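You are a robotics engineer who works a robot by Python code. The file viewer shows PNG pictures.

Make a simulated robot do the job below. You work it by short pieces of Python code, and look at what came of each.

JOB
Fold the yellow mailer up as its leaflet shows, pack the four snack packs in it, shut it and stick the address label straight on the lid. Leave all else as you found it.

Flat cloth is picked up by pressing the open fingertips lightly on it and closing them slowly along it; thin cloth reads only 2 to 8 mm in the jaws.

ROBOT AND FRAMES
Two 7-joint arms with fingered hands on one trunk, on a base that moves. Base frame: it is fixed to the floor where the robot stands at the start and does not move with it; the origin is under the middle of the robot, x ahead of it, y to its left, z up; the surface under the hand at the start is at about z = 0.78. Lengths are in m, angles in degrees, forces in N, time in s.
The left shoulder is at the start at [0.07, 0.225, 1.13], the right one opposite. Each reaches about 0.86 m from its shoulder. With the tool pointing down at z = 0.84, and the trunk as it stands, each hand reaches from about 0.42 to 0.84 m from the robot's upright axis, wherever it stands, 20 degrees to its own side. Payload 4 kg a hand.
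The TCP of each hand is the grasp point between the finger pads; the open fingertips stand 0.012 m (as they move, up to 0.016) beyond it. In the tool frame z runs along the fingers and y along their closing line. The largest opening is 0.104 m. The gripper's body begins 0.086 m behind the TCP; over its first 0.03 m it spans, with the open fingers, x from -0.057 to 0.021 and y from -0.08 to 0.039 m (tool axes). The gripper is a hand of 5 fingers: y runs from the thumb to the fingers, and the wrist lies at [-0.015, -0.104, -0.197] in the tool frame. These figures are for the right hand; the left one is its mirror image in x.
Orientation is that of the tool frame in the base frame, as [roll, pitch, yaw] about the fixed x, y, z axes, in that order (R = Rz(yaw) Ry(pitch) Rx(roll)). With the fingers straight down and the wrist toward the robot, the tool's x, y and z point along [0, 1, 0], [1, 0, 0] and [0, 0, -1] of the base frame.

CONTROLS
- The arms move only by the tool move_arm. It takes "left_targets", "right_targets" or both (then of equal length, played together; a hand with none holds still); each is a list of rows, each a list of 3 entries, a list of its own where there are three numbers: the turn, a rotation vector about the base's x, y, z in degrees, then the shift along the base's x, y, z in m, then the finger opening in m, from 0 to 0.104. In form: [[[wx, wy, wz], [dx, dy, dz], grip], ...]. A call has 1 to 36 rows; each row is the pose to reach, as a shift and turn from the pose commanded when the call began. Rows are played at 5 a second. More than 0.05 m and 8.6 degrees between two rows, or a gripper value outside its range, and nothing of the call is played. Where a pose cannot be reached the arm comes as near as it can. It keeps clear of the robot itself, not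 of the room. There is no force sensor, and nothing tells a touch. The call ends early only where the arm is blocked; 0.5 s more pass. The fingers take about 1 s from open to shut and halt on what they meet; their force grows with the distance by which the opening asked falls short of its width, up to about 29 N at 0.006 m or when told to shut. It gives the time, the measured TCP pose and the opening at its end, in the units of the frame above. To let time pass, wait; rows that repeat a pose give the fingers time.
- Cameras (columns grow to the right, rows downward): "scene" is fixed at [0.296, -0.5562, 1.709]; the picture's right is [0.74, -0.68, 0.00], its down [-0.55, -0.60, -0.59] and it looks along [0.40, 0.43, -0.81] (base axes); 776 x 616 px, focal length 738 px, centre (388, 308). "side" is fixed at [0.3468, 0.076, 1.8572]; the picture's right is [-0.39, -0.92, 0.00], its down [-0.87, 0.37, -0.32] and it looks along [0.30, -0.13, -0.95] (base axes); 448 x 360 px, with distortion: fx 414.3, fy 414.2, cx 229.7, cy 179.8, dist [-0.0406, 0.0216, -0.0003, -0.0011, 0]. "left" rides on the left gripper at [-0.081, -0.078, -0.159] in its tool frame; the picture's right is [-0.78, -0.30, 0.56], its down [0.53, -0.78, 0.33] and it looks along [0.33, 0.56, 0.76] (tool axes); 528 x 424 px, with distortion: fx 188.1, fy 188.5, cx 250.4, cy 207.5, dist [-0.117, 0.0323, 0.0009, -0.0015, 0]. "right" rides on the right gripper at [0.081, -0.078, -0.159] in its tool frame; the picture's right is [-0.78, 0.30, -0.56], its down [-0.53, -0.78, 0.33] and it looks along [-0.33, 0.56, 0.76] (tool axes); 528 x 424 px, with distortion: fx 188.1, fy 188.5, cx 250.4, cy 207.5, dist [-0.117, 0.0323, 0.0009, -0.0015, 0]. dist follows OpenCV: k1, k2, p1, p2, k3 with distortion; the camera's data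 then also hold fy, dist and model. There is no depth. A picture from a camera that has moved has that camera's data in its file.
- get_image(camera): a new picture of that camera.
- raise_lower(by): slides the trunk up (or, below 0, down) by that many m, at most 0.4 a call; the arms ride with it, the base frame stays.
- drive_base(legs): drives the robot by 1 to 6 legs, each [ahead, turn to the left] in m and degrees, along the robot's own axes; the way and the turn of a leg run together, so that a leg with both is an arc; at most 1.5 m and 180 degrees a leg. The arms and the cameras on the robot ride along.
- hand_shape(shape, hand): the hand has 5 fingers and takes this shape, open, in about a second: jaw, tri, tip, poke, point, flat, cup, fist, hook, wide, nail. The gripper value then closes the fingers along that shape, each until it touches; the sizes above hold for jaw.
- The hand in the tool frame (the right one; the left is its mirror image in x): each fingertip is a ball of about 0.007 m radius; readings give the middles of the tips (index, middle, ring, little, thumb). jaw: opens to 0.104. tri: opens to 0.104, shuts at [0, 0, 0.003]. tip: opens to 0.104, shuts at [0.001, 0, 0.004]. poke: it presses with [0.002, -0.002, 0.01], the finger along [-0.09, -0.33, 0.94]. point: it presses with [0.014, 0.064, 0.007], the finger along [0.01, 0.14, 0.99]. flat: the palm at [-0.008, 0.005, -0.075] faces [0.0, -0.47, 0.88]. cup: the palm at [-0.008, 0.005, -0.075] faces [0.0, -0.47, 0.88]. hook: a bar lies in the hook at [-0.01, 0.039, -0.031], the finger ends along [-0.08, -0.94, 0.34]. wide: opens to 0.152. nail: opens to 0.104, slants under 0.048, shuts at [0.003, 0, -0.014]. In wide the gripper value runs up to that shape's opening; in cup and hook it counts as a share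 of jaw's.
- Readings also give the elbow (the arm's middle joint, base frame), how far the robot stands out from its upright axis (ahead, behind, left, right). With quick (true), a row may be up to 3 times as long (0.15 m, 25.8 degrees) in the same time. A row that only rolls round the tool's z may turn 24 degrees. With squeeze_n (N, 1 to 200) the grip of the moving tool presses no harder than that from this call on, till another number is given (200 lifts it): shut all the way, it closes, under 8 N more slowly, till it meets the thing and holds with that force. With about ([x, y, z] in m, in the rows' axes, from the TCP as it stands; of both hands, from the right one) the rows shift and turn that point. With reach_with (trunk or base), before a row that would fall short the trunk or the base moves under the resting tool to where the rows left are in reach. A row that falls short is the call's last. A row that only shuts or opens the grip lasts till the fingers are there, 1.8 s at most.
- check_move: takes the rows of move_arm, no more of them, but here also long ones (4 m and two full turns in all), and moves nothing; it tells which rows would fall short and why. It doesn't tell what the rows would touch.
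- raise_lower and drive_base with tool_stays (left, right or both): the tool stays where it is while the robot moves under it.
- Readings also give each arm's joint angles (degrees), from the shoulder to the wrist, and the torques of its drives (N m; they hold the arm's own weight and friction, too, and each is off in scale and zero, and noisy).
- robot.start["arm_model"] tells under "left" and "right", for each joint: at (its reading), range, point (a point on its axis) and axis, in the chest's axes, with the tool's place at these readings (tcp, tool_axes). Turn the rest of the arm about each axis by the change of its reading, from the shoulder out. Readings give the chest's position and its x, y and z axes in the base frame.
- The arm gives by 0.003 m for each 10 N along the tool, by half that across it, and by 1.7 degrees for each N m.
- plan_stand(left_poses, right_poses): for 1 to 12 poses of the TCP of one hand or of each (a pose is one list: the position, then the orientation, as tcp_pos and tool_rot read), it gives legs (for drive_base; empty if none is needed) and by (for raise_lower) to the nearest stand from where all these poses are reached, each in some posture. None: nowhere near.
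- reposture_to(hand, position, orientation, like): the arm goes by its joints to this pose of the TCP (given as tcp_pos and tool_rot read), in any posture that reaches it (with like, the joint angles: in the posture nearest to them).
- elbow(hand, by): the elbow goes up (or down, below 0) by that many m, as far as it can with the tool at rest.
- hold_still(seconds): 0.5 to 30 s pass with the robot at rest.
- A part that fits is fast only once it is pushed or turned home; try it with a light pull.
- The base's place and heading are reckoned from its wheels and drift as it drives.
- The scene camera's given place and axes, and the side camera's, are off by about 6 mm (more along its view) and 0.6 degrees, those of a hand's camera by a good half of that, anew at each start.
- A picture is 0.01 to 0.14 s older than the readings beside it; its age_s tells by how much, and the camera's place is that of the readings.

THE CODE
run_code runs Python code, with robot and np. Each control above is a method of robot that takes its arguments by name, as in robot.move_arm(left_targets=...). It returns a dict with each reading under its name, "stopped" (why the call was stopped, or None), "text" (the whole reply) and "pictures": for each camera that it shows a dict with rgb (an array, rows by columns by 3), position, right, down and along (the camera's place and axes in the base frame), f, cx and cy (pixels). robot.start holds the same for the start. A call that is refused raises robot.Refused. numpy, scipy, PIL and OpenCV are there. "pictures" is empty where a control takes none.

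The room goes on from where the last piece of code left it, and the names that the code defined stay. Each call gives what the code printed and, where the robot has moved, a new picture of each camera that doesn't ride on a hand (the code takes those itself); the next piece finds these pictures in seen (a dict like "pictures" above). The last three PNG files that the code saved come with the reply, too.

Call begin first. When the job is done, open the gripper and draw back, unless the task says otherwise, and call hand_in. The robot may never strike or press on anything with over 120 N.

Request:
begin()

```text
The code runs in /workdir/runs/start0.
time_s: 0.0
left_tcp_pos: [0.6072, 0.0692, 1.0459]
left_tool_rot: [180.0, 0.0, 89.9]
left_finger_gap: 0.1037
left_shape: jaw
left_fingertips: [[-0.0051, 0.0581, 0.0032], [0.0115, 0.0593, 0.0041], [0.0283, 0.0601, -0.0002], [0.043, 0.0568, -0.0194], [0.0003, -0.0591, 0.002]]
left_joint angles: [64.6, 4.5, -30.4, 93.5, 18.9, -114.7, 34.0]
left_joint torques: [17.63, -0.49, 2.92, 4.64, -0.41, 0.8, 0.21]
left_elbow: [0.3738, 0.2415, 1.0019]
right_tcp_pos: [0.3872, -0.319, 0.9801]
right_tool_rot: [-180.0, 0.0, 90.1]
right_finger_gap: 0.1036
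right_shape: jaw
right_fingertips: [[0.0065, 0.0582, 0.003], [-0.0113, 0.0594, 0.0045], [-0.0283, 0.0589, -0.0001], [-0.0434, 0.0571, -0.0192], [0.0001, -0.0591, 0.002]]
right_joint angles: [39.3, 97.4, -29.9, 142.7, 71.8, -67.6, 54.2]
right_joint torques: [4.08, 8.83, 7.92, -2.64, -0.54, 0.42, 0.01]
right_elbow: [0.0659, -0.554, 1.1665]
trunk travel left (down, up): [-0.625, 0.315]
robot x, y, heading: [-0.001, 0.0024, -0.0]
stands out: [0.683, 0.27, 0.308, 0.626]
chest position: [0.0003, -0.0003, 1.1318]
chest axes: [[1.0, 0.0, -0.0002], [0.0, 1.0, 0.0001], [0.0002, -0.0001, 1.0]]
at 0 s; pictures: scene, side
```

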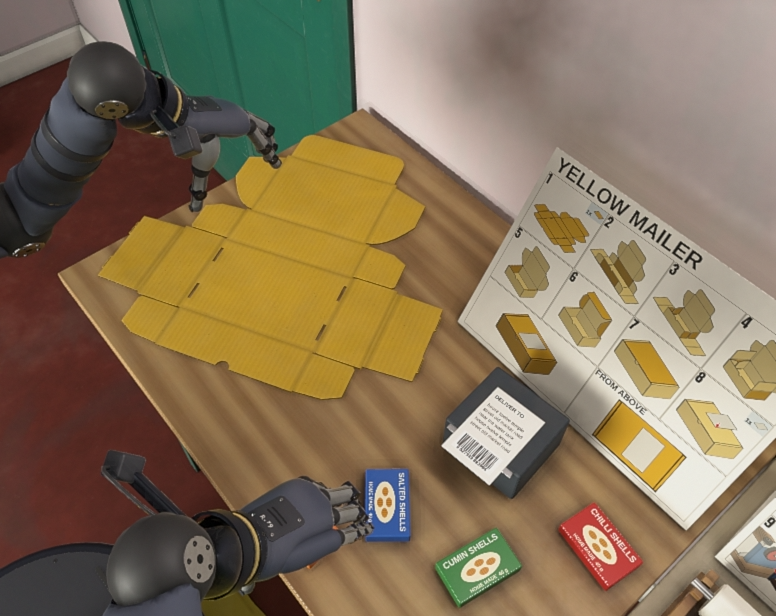

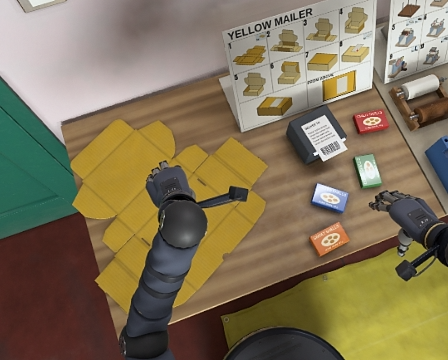

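```python
from PIL import Image
import cv2, json
print(robot.start.keys())
print(json.dumps(robot.start['arm_model'],default=lambda x: np.array(x).tolist()))
P=robot.start['pictures']
for k,v in P.items():
    print(k,{a:b for a,b in v.items() if a!='rgb'})
im=Image.fromarray(P['scene']['rgb'])
im.crop((440,130,776,540)).resize((1344,1640),Image.LANCZOS).save('leaf.png')
r=robot.get_image(camera='left'); r2=robot.get_image(camera='right')
print(r['text'])
Image.fromarray(np.hstack([r['pictures']['left']['rgb'],r2['pictures']['right']['rgb']])).resize((1584,636)).save('hands.png')
```

```text
dict_keys(['stopped', 'text', 'time_s', 'left_tcp_pos', 'left_tool_rot', 'left_finger_gap', 'left_shape', 'left_fingertips', 'left_joint angles', 'left_joint torques', 'left_elbow', 'right_tcp_pos', 'right_tool_rot', 'right_finger_gap', 'right_shape', 'right_fingertips', 'right_joint angles', 'right_joint torques', 'right_elbow', 'trunk travel left (down, up)', 'robot x, y, heading', 'stands out', 'chest position', 'chest axes', 'pictures', 'arm_model'])
{"left": {"at": [64.58, 4.48, -30.38, 93.53, 18.86, -114.71, 34.0], "range": [[-66.0, 170.0], [-23.0, 147.0], [-147.0, 147.0], [2.0, 144.0], [-164.0, 164.0], [-115.0, 115.0], [-172.0, 172.0]], "point": [[0.0698, 0.1551, -0.0019], [0.0698, 0.2251, -0.0019], [0.159, 0.2329, -0.0443], [0.3751, 0.2408, -0.1279], [0.4283, 0.1914, -0.0574], [0.502, 0.0843, 0.1085], [0.5351, 0.0843, 0.0646]], "axis": [[0.0, -1.0, 0.0001], [0.4292, 0.0001, 0.9032], [-0.9005, -0.0781, 0.4279], [-0.1561, -0.8601, -0.4856], [-0.3498, 0.5079, -0.7872], [-0.4464, -0.8291, -0.3366], [-0.602, -0.0001, 0.7985]], "slides": [false, false, false, false, false, false, false], "tcp": [0.6065, 0.0693, -0.0887], "tool_axes": [[-0.0002, 1.0, -0.0001], [1.0, 0.0002, 0.0002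], [0.0002, -0.0001, -1.0]]}, "right": {"at": [39.28, 97.37, -29.92, 142.69, 71.84, -67.64, 54.22], "range": [[-66.0, 170.0], [-23.0, 147.0], [-147.0, 147.0], [2.0, 144.0], [-164.0, 164.0], [-115.0, 115.0], [-172.0, 172.0]], "point": [[0.0698, -0.1549, -0.0019], [0.0698, -0.2249, -0.0019], [0.0618, -0.323, 0.0079], [0.0627, -0.5534, 0.0342], [0.1429, -0.4921, 0.0402], [0.2823, -0.334, 0.0447], [0.3154, -0.334, 0.0008]], "axis": [[0.0, -1.0, 0.0001], [-0.774, -0.0001, -0.6332], [-0.0812, -0.9917, 0.0994], [-0.1582, 0.1113, 0.9811], [0.6611, 0.75, 0.0215], [0.6476, -0.5849, 0.4884], [0.6018, -0.0005, -0.7986]], "slides": [false, false, false, false, false, false, false], "tcp": [0.3868, -0.3191, -0.1525], "tool_axes": [[0.0006, 1.0, -0.0002], [1.0, -0.0006, 0.0], [0.0, -0.0002, -1.0]]}}
scene {'position': array([ 0.296 , -0.5562,  1.709 ]), 'right': array([ 0.7363, -0.6766,  0.    ]), 'down': array([-0.548 , -0.5964, -0.5865]), 'along': array([ 0.3969,  0.4319, -0.8099]), 'f': 738.0, 'cx': 388.0, 'cy': 308.0, 'age_s': 0.087}
right {'position': array([ 0.3101, -0.2367,  1.1405]), 'right': array([ 0.2966, -0.776 ,  0.5567]), 'down': array([-0.777 , -0.535 , -0.3317]), 'along': array([ 0.5552, -0.3342, -0.7616]), 'f': 188.1, 'cx': 250.4, 'cy': 207.5, 'fy': 188.5, 'dist': array([-0.117 ,  0.0323,  0.0009, -0.0015,  0.    ]), 'model': 'radial', 'age_s': 0.086}
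left {'position': array([ 0.5283, -0.0133,  1.2014]), 'right': array([-0.2942, -0.7759, -0.558 ]), 'down': array([-0.777 ,  0.5342, -0.3332]), 'along': array([ 0.5566,  0.3356, -0.76  ]), 'f': 188.1, 'cx': 250.4, 'cy': 207.5, 'fy': 188.5, 'dist': array([-0.117 ,  0.0323,  0.0009, -0.0015,  0.    ]), 'model': 'radial', 'age_s': 0.09}
side {'position': array([0.3468, 0.076 , 1.8572]), 'right': array([-0.3896, -0.921 ,  0.    ]), 'down': array([-0.8715,  0.3687, -0.3235]), 'along': array([ 0.2979, -0.126 , -0.9462]), 'f': 414.3, 'cx': 229.7, 'cy': 179.8, 'fy': 414.2, 'dist': array([-0.0406,  0.0216, -0.0003, -0.0011,  0.    ]), 'model': 'radial', 'age_s': 0.077}
taken
at 0 s; pictures: leaf.png, hands.png
```

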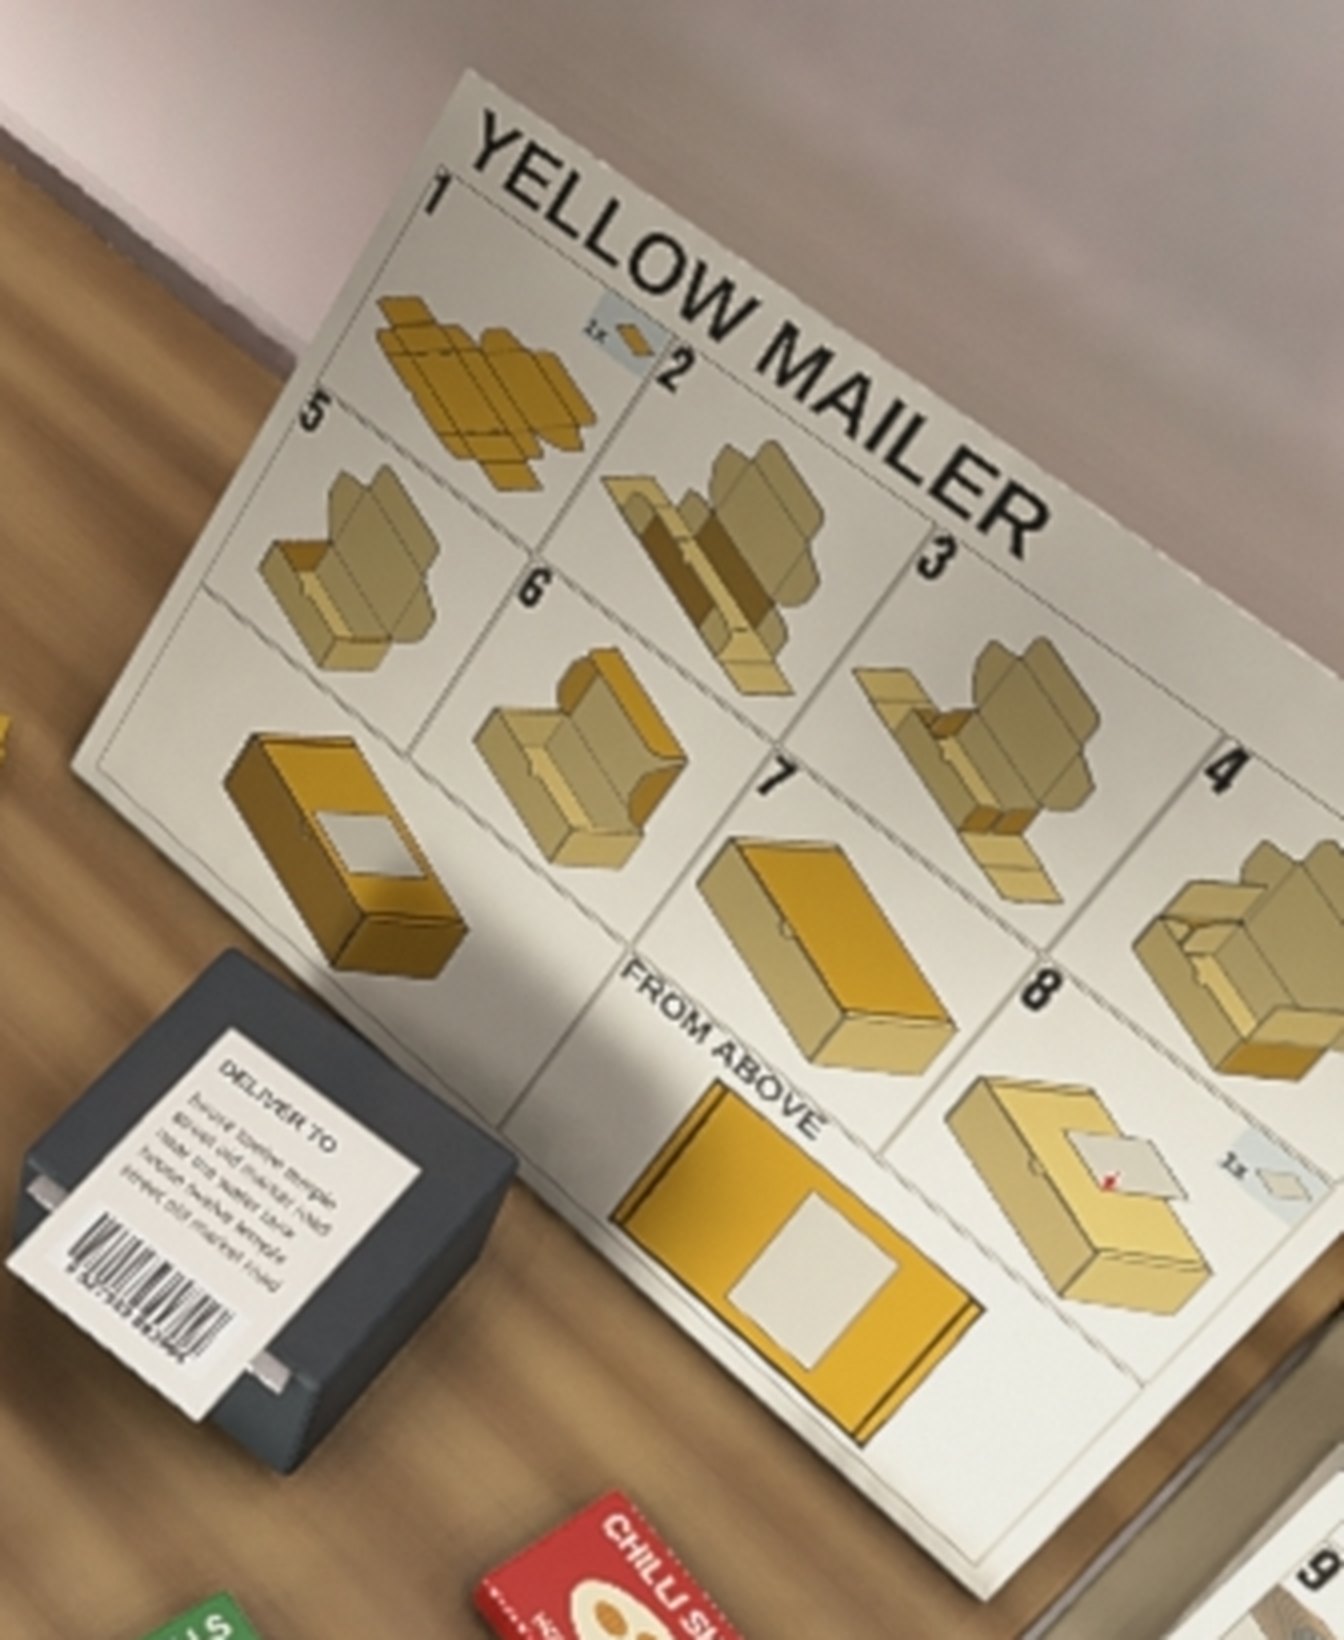

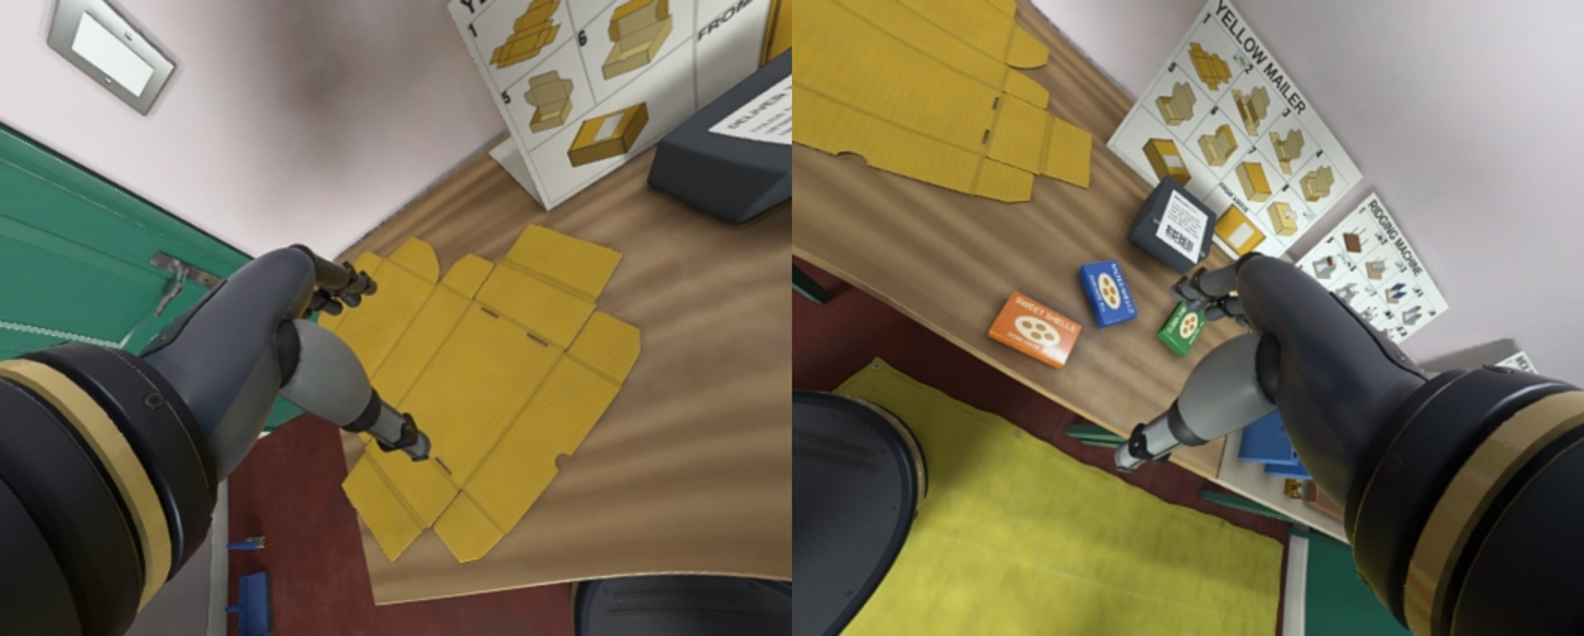

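```python
from scipy.spatial.transform import Rotation as Rot
from PIL import ImageDraw
def camR(c): return np.array([c['right'],c['down'],c['along']])
def camK(c): return np.array([[c['f'],0,c['cx']],[0,c.get('fy',c['f']),c['cy']],[0,0,1.]])
def camD(c): return np.array(c.get('dist',np.zeros(5)),float)
def proj(c,X):
    X=np.asarray(X,float); sh=X.shape[:-1]
    Y=(X.reshape(-1,3)-c['position'])@camR(c).T
    x=Y[:,0]/Y[:,2]; y=Y[:,1]/Y[:,2]
    k1,k2,p1,p2,k3=camD(c); r2=x*x+y*y
    s=1+k1*r2+k2*r2**2+k3*r2**3
    xd=x*s+2*p1*x*y+p2*(r2+2*x*x); yd=y*s+p1*(r2+2*y*y)+2*p2*x*y
    K=camK(c)
    uv=np.stack([K[0,0]*xd+K[0,2],K[1,1]*yd+K[1,2]],-1)
    uv[Y[:,2]<=0.01]=-1e4
    return uv.reshape(sh+(2,))
def ray(c,uv):
    uv=np.asarray(uv,float).reshape(-1,1,2)
    n=cv2.undistortPointsIter(uv,camK(c),camD(c),None,None,(3,100,1e-9)).reshape(-1,2)
    d=np.c_[n,np.ones(len(n))]@camR(c)
    return d/np.linalg.norm(d,axis=1,keepdims=True)
def onz(c,uv,z):
    d=ray(c,uv); t=(z-c['position'][2])/d[:,2]
    return (c['position']+d*t[:,None]).squeeze()
def tri(obs):
    A=np.zeros((3,3));b=np.zeros(3);L=[]
    for c,uv in obs:
        d=ray(c,uv)[0]; M=np.eye(3)-np.outer(d,d); A+=M; b+=M@c['position']; L.append((M,c['position']))
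    X=np.linalg.solve(A,b)
    return X,[float(np.linalg.norm(M@(X-p))) for M,p in L]
def ortho(c,z,x0,x1,y0,y1,s=1500,grid=0.05):
    # up = +x, left = +y
    H=int((x1-x0)*s);W=int((y1-y0)*s)
    xs=x1-(np.arange(H)+.5)/s; ys=y1-(np.arange(W)+.5)/s
    X=np.stack(np.broadcast_arrays(xs[:,None],ys[None,:],z),-1)
    uv=proj(c,X).astype(np.float32)
    im=Image.fromarray(cv2.remap(c['rgb'],uv[...,0],uv[...,1],cv2.INTER_CUBIC))
    if grid:
        d=ImageDraw.Draw(im)
        for x in np.arange(np.ceil(x0/grid)*grid,x1,grid):
            d.text((0,(x1-x)*s),'%.2f'%x,fill=(0,255,255))
            for y in np.arange(np.ceil(y0/grid)*grid,y1,grid):
                u,v=(y1-y)*s,(x1-x)*s
                d.line([u-4,v,u+4,v],fill=(0,255,255));d.line([u,v-4,u,v+4],fill=(0,255,255))
        for y in np.arange(np.ceil(y0/grid)*grid,y1,grid): d.text(((y1-y)*s,0),'%.2f'%y,fill=(0,255,255))
    return im
np.set_printoptions(precision=4,suppress=True,linewidth=160)
ortho(P['scene'],0.78,0.3,1.1,-0.5,0.5).save('o1.png')
ortho(P['side'],0.78,0.3,1.1,-0.5,0.5).save('o2.png')
ortho(r['pictures']['left'],0.78,0.3,1.1,-0.5,0.5).save('o3.png')
```

```text
at 0 s; pictures: o1.png, o2.png, o3.png
```

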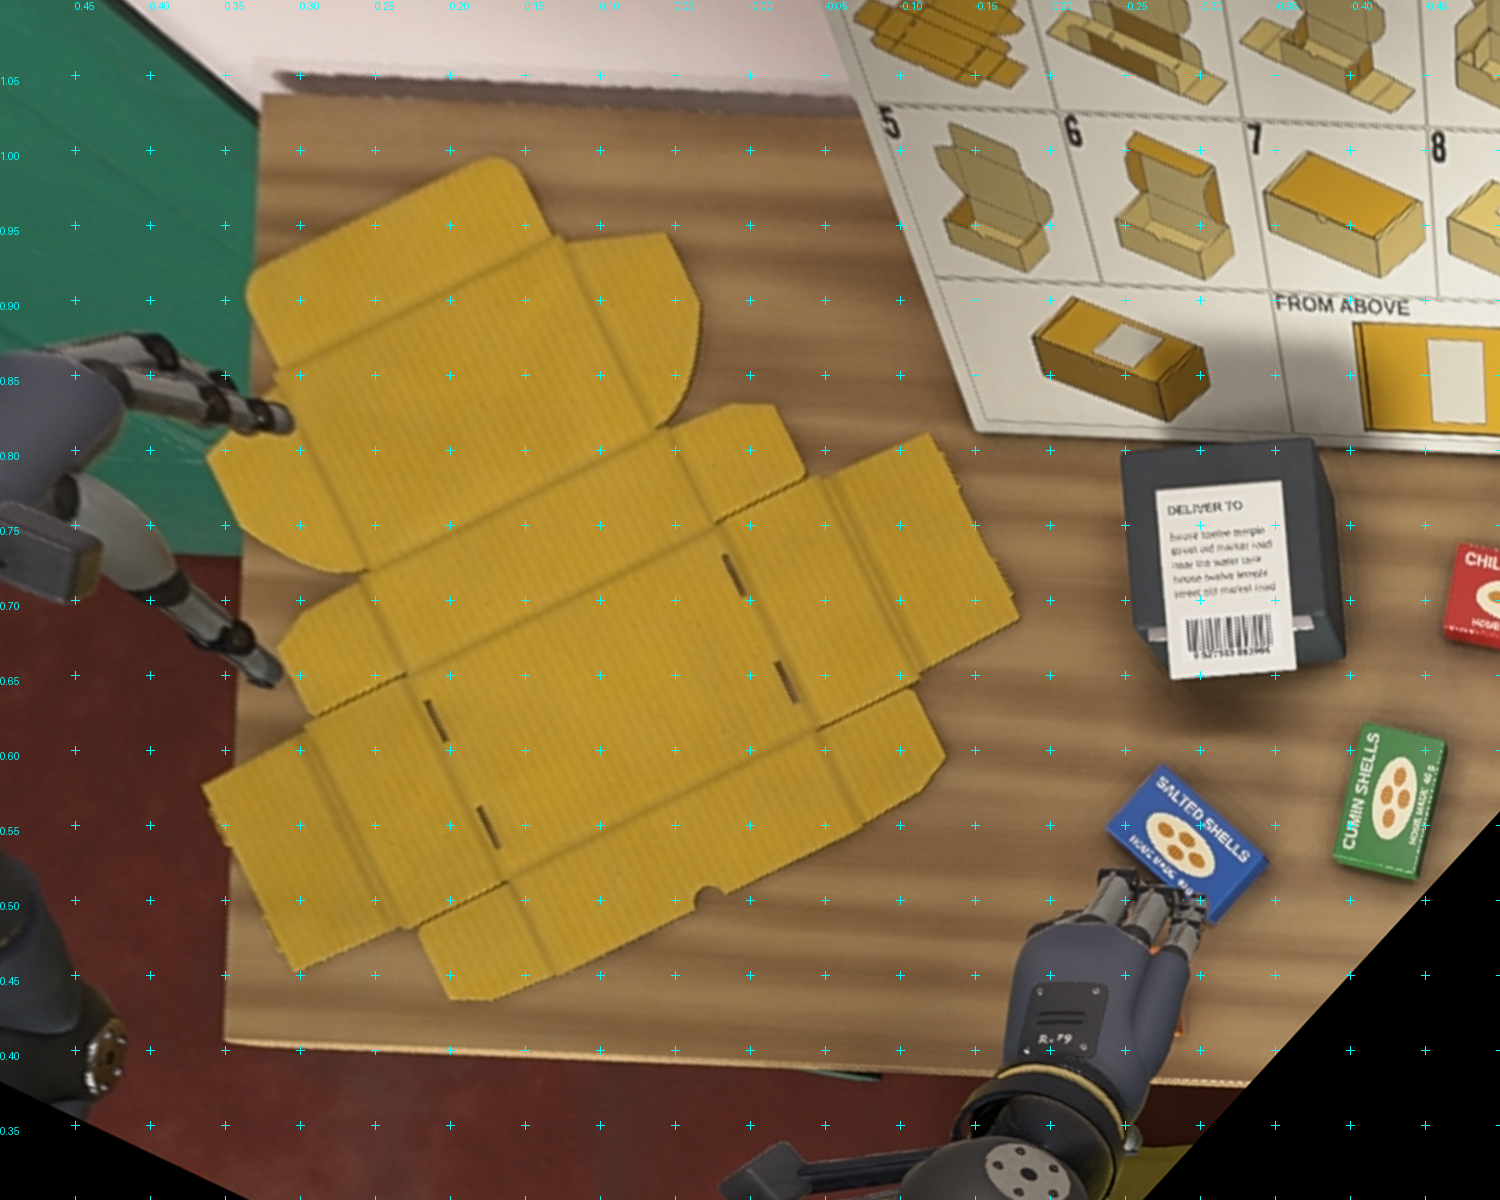

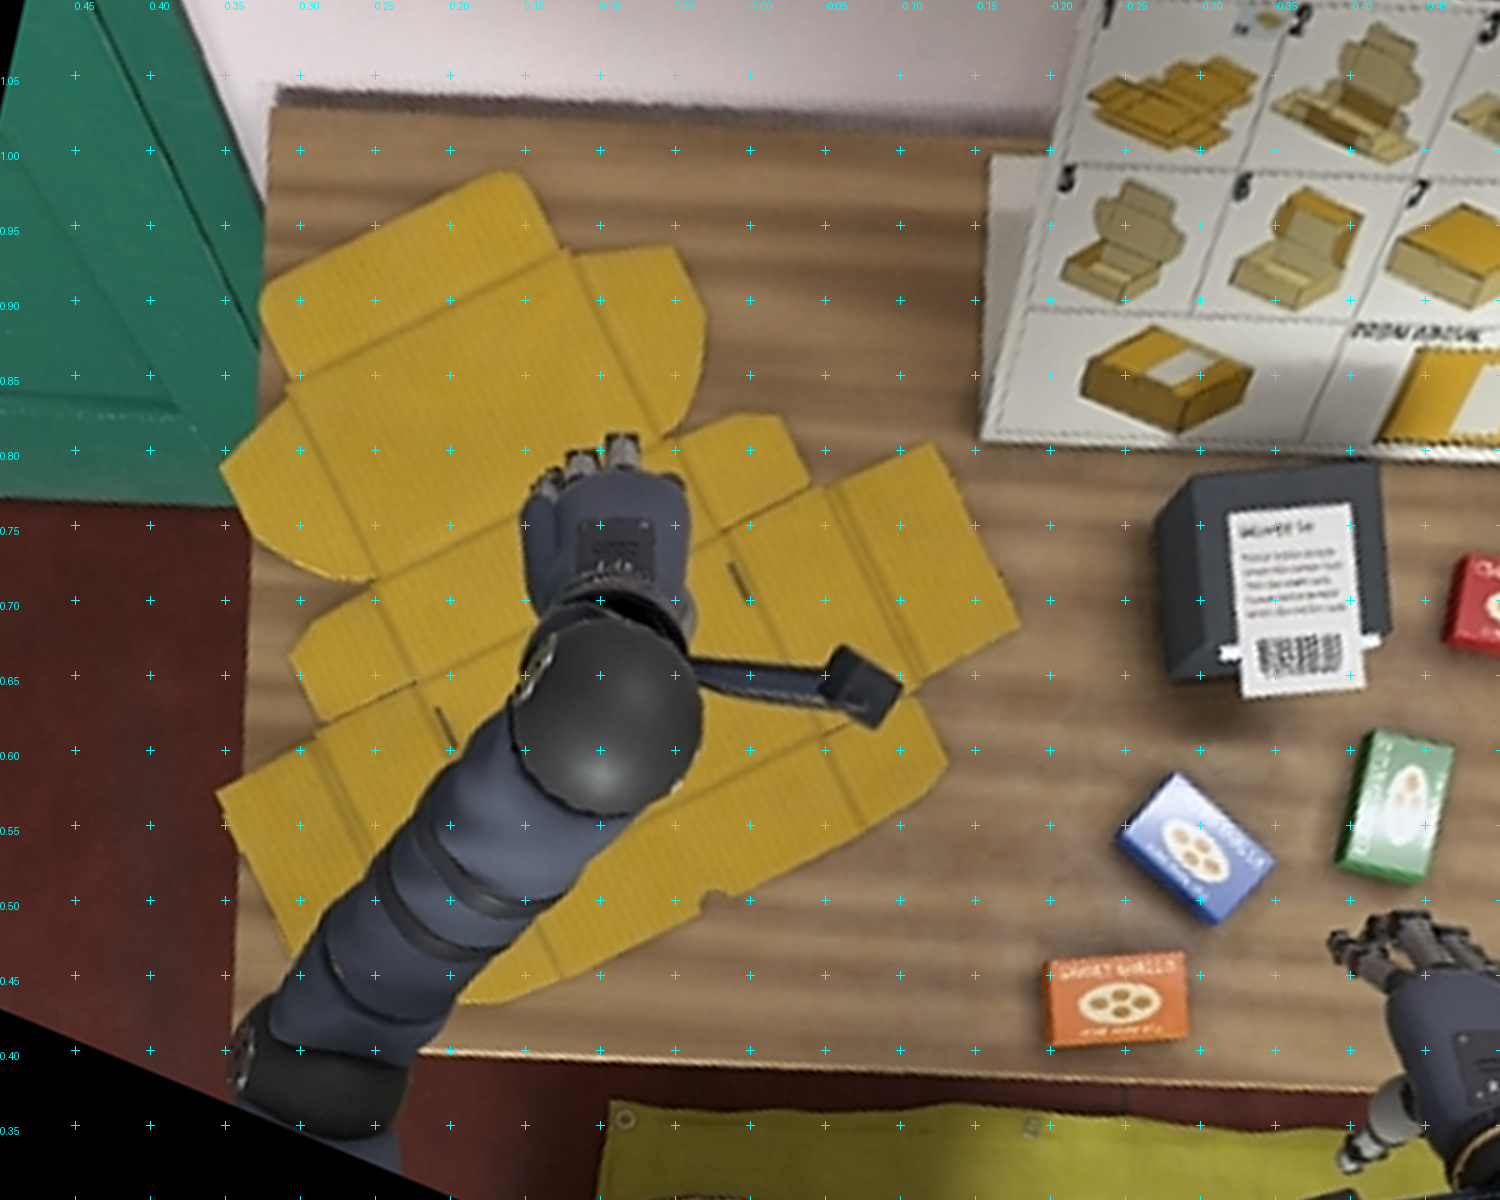

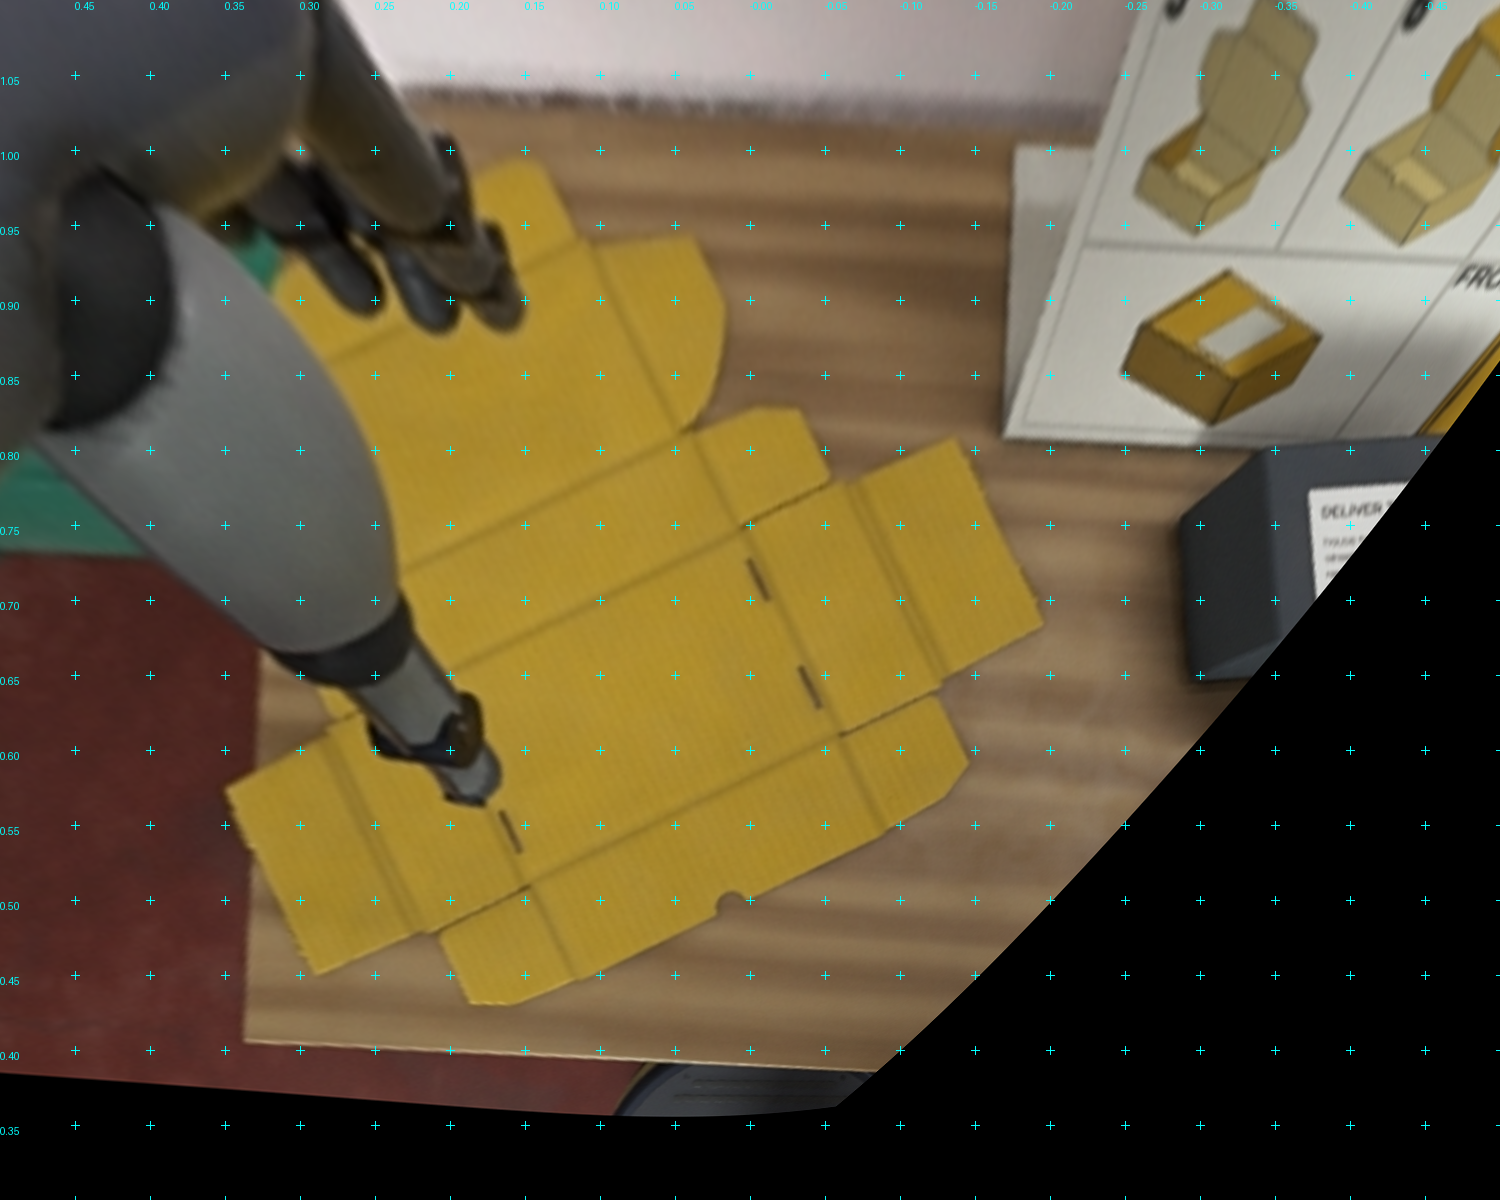

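```python
R0=np.array([[0,1,0],[1,0,0],[0,0,-1.]]).T
def Rz(a): return Rot.from_euler('z',a,degrees=True).as_matrix()
def Ry(a): return Rot.from_euler('y',a,degrees=True).as_matrix()
def Rx(a): return Rot.from_euler('x',a,degrees=True).as_matrix()
def ori(yaw=0,pitch=0,lean=0): return Rz(yaw)@Ry(-pitch)@Rx(lean)@R0
def rpy(R): return Rot.from_matrix(R).as_euler('xyz',degrees=True)
def mat(e): return Rot.from_euler('xyz',e,degrees=True).as_matrix()
S={'last':robot.start}
def meas(h,r=None):
    r=r or S['last']; return np.array(r[h+'_tcp_pos'],float),mat(r[h+'_tool_rot'])
cmd={h:[*meas(h),0.104] for h in('left','right')}
def sync(h):
    cmd[h][0],cmd[h][1]=meas(h)
def interp(a,b,t):
    rv=Rot.from_matrix(b[1]@a[1].T).as_rotvec()
    return [a[0]+(b[0]-a[0])*t,Rot.from_rotvec(rv*t).as_matrix()@a[1],a[2]+(b[2]-a[2])*t]
def nsteps(a,b,dp,da):
    return max(1,int(np.ceil(np.linalg.norm(b[0]-a[0])/dp-1e-6)),int(np.ceil(np.degrees(Rot.from_matrix(b[1]@a[1].T).magnitude())/da-1e-6)))
def fill(w,prev):
    w=list(w)+[None]*(3-len(w))
    return [np.array(w[0],float) if w[0] is not None else prev[0], w[1] if w[1] is not None else prev[1], w[2] if w[2] is not None else prev[2]]
def plan(L=None,R=None,dp=0.03,da=7):
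    W={h:w for h,w in(('left',L),('right',R)) if w is not None}
    n=max(len(w) for w in W.values())
    out={h:[] for h in W}; prev={h:cmd[h] for h in W}
    for i in range(n):
        nx={h:(fill(W[h][i],prev[h]) if i<len(W[h]) else prev[h]) for h in W}
        k=max(nsteps(prev[h],nx[h],dp,da) for h in W)
        for h in W: out[h]+=[interp(prev[h],nx[h],(j+1)/k) for j in range(k)]
        prev=nx
    return out
def rows(h,ps,base=None):
    b=base or cmd[h]
    return [[np.degrees(Rot.from_matrix(p[1]@b[1].T).as_rotvec()).tolist(),(p[0]-b[0]).tolist(),float(p[2])] for p in ps]
def status(hs=('left','right')):
    r=S['last']
    for h in hs:
        p,R=meas(h); e=np.degrees(Rot.from_matrix(R@cmd[h][1].T).as_rotvec())
        print(h,'p',p,'err mm',np.round((p-cmd[h][0])*1000,1),'rot err',np.round(e,1),'gap',r[h+'_finger_gap'],'q',np.round(r[h+'_joint angles']).astype(int))
def go(L=None,R=None,dp=0.03,da=7,quiet=False,**kw):
    out=plan(L,R,dp,da); n=len(next(iter(out.values())))
    for i in range(0,n,36):
        a={h+'_targets':rows(h,out[h][i:i+36]) for h in out}
        r=robot.move_arm(**a,**kw); S['last']=r
        for h in out: cmd[h]=list(out[h][i:i+36][-1])
        if r['stopped']:
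            print('STOPPED',r['stopped']); print(r['text'][:600]); status(out.keys())
            for h in out: sync(h)
            raise RuntimeError('stopped')
    if not quiet: status(out.keys())
    return r
def chk(L=None,R=None):
    W={h:w for h,w in(('left',L),('right',R)) if w is not None}; a={}
    for h in W:
        ps=[];prev=cmd[h]
        for w in W[h]: prev=fill(w,prev); ps.append(prev)
        a[h+'_targets']=rows(h,ps)
    r=robot.check_move(**a); return r['text']
def pic(c): return robot.get_image(camera=c)['pictures'][c]
print(chk(L=[([0.55,0.2,1.0],ori(-20,10))]))
r=go(L=[([0.55,0.2,1.0],ori(-20,10))])
print(r['text']); print(r['pictures'].keys())
CAL=[]
def grab(h): 
    c=pic(h); c['name']=h; c['tcp']=meas(h); CAL.append(c); return c
grab('left');grab('right')
```

```text
every row is in reach
left fingertips at the last pose, as now bent (base frame): [[0.602, 0.175, 1.005], [0.608, 0.19, 1.004], [0.615, 0.206, 1.009], [0.614, 0.222, 1.027], [0.495, 0.22, 0.986]]
left p [0.5496 0.1997 0.9984] err mm [-0.4 -0.3 -1.6] rot err [-0.1 -0.2  0.2] gap 0.1037 q [ 43  33 -17 119  44 -96  18]
time_s: 2.2
left_tcp_pos: [0.5496, 0.1997, 0.9984]
left_tool_rot: [169.8, 0.0, 70.2]
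left_finger_gap: 0.1037
left_shape: jaw
left_fingertips: [[-0.0051, 0.0581, 0.0032], [0.0115, 0.0593, 0.0041], [0.0283, 0.0601, -0.0002], [0.043, 0.0568, -0.0194], [0.0003, -0.0591, 0.002]]
left_joint angles: [43.1, 33.3, -16.7, 119.0, 44.5, -96.2, 17.7]
left_joint torques: [13.29, 4.7, 3.91, 4.27, -0.37, 0.97, 0.22]
left_elbow: [0.2768, 0.4037, 0.9401]
right_tcp_pos: [0.3874, -0.3192, 0.9822]
right_tool_rot: [-180.0, 0.0, 90.1]
right_finger_gap: 0.1036
right_shape: jaw
right_fingertips: [[0.0065, 0.0582, 0.003], [-0.0113, 0.0594, 0.0045], [-0.0283, 0.0589, -0.0001], [-0.0434, 0.0571, -0.0192], [0.0001, -0.0591, 0.002]]
right_joint angles: [39.3, 97.3, -29.8, 142.6, 72.0, -67.7, 54.1]
right_joint torques: [4.09, 8.67, 7.91, -2.75, -0.52, 0.44, 0.0]
right_elbow: [0.0659, -0.554, 1.1665]
left joints allow a turn about the tool's z of: [200.0, -40.0]
trunk travel left (down, up): [-0.625, 0.315]
robot x, y, heading: [-0.001, 0.0024, -0.0]
stands out: [0.625, 0.27, 0.477, 0.626]
chest position: [0.0003, -0.0003, 1.1321]
chest axes: [[1.0, 0.0, -0.0002], [0.0, 1.0, 0.0001], [0.0002, -0.0001, 1.0]]
dict_keys([])
at 2 s; pictures: scene, side
```

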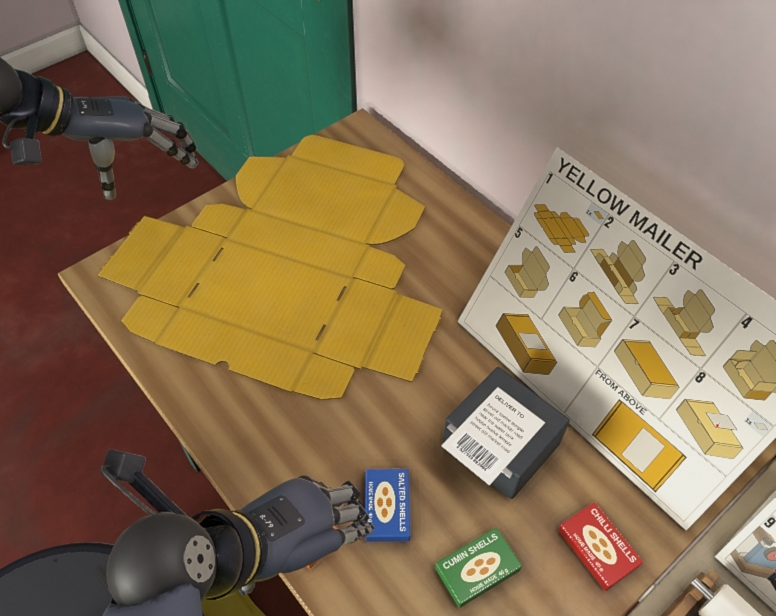

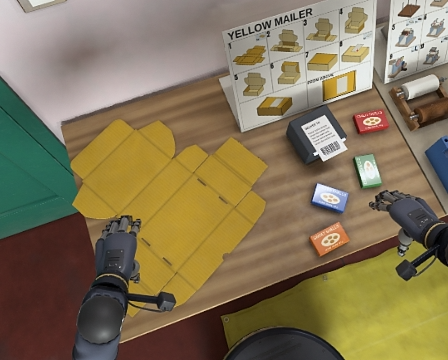

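```python
FIX={'scene':[pic('scene') for i in range(4)],'side':[pic('side') for i in range(4)]}
Lp=[([0.62,0.12,0.90],ori(0,0)),([0.66,0.15,0.90],ori(-50,10)),([0.60,0.08,0.93],ori(-75,15)),([0.68,0.05,0.95],ori(-35,20)),([0.55,0.1,0.88],ori(-20,-5,-15)),([0.5,0.42,1.0],ori(-20,10))]
print(chk(L=Lp))
for w in Lp:
    go(L=[w],dp=0.04,da=8); grab('left')
Rp=[([0.52,-0.2,0.98],ori(10,10)),([0.58,0.0,0.93],ori(30,10)),([0.62,0.05,0.90],ori(60,10)),([0.66,0.0,0.95],ori(85,20)),([0.58,0.1,0.90],ori(15,0,10)),([0.6,-0.2,1.0],ori(20,25))]
print(chk(R=Rp))
```

```text
every row is in reach
left fingertips at the last pose, as now bent (base frame): [[0.552, 0.395, 1.005], [0.558, 0.41, 1.004], [0.565, 0.426, 1.009], [0.564, 0.442, 1.027], [0.445, 0.44, 0.986]]
left p [0.6191 0.1217 0.8982] err mm [-0.9  1.7 -1.8] rot err [ 0.   0.2 -0. ] gap 0.1037 q [ 48  16 -34  97  20 -96  35]
left p [0.6586 0.1503 0.8979] err mm [-1.4  0.3 -2.1] rot err [-0.1 -0.1  0.3] gap 0.1037 q [ 50  25 -27  80  62 -74 -26]
left p [0.6009 0.0803 0.9271] err mm [ 0.9  0.3 -2.9] rot err [0.3 0.1 0.2] gap 0.1037 q [ 50  22 -27  83  77 -82 -41]
left p [0.6793 0.0501 0.9482] err mm [-0.7  0.1 -1.8] rot err [-0.2 -0.1  0.1] gap 0.1037 q [ 50  15 -30  88  39 -67   0]
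left p [0.5495 0.0997 0.8776] err mm [-0.5 -0.3 -2.4] rot err [ 0.1 -0.2  0.3] gap 0.1037 q [ 38  21 -26 105  43 -92  24]
left p [0.499  0.4194 0.9983] err mm [-1.  -0.6 -1.7] rot err [-0.1 -0.3 -0. ] gap 0.1037 q [ 20  53  19 110  70 -90  -9]
every row is in reach
right fingertips at the last pose, as now bent (base frame): [[0.648, -0.176, 1.022], [0.655, -0.192, 1.021], [0.66, -0.208, 1.025], [0.655, -0.226, 1.041], [0.55, -0.218, 0.973]]
at 13 s; pictures: scene, side
```

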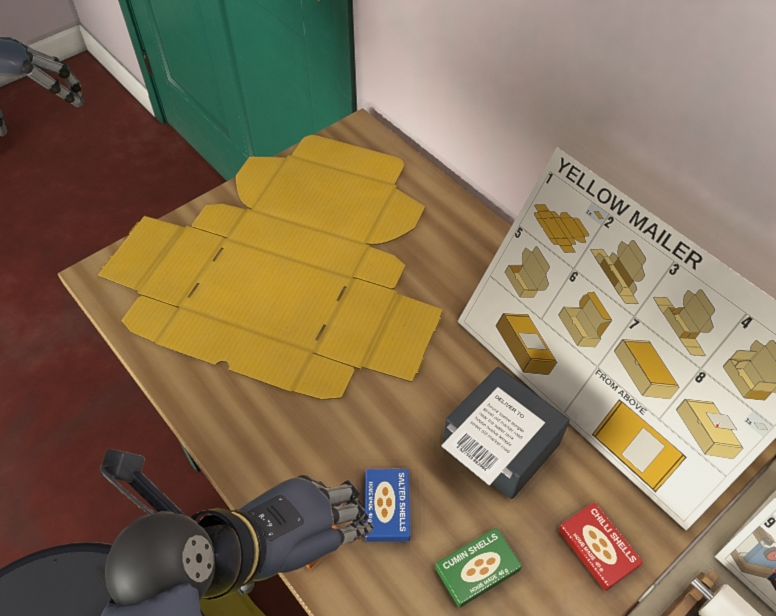

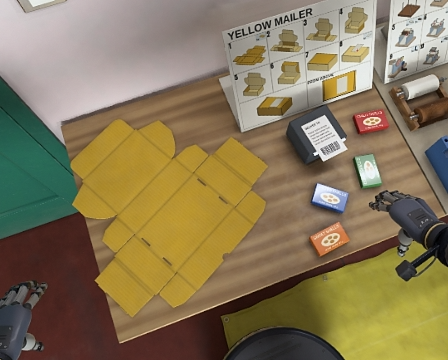

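```python
cmd['left'][0]=cmd['left'][0]+np.array([-0.0006,0.0001,-0.002])
FIX['side']=[pic('side') for i in range(4)]
for w in Rp:
    go(R=[w],dp=0.04,da=8); grab('right')
ims=[c['rgb'] for c in CAL[2:]]
Image.fromarray(np.vstack([np.hstack(ims[i:i+3]) for i in range(0,12,3)])).save('cal.png')
```

```text
right p [ 0.52   -0.2005  0.9802] err mm [ 0.  -0.5  0.2] rot err [-0.1 -0.2 -0.1] gap 0.1037 q [ 51  52 -39 128  46 -87  45]
right p [ 0.5799 -0.0003  0.9299] err mm [-0.1 -0.3 -0.1] rot err [-0.  -0.1 -0.5] gap 0.1037 q [ 58  22 -55 104  37 -77  34]
right p [0.6204 0.0508 0.9004] err mm [0.4 0.8 0.4] rot err [ 0.2 -0.  -0. ] gap 0.1037 q [ 63  16 -56  79  66 -61 -10]
right p [ 0.6594 -0.0004  0.9507] err mm [-0.6 -0.4  0.7] rot err [0.1 0.4 0.1] gap 0.1037 q [ 69  12 -44  51  96 -75 -60]
right p [0.579  0.0994 0.8997] err mm [-1.  -0.6 -0.3] rot err [ 0.1 -0.2 -0.2] gap 0.1037 q [ 64   6 -63  87  36 -81  56]
right p [ 0.6001 -0.2003  0.9989] err mm [ 0.1 -0.3 -1.1] rot err [ 0.3 -0.1 -0. ] gap 0.1037 q [ 56  57 -48 116  46 -56  36]
at 23 s; pictures: scene, side, cal.png
```

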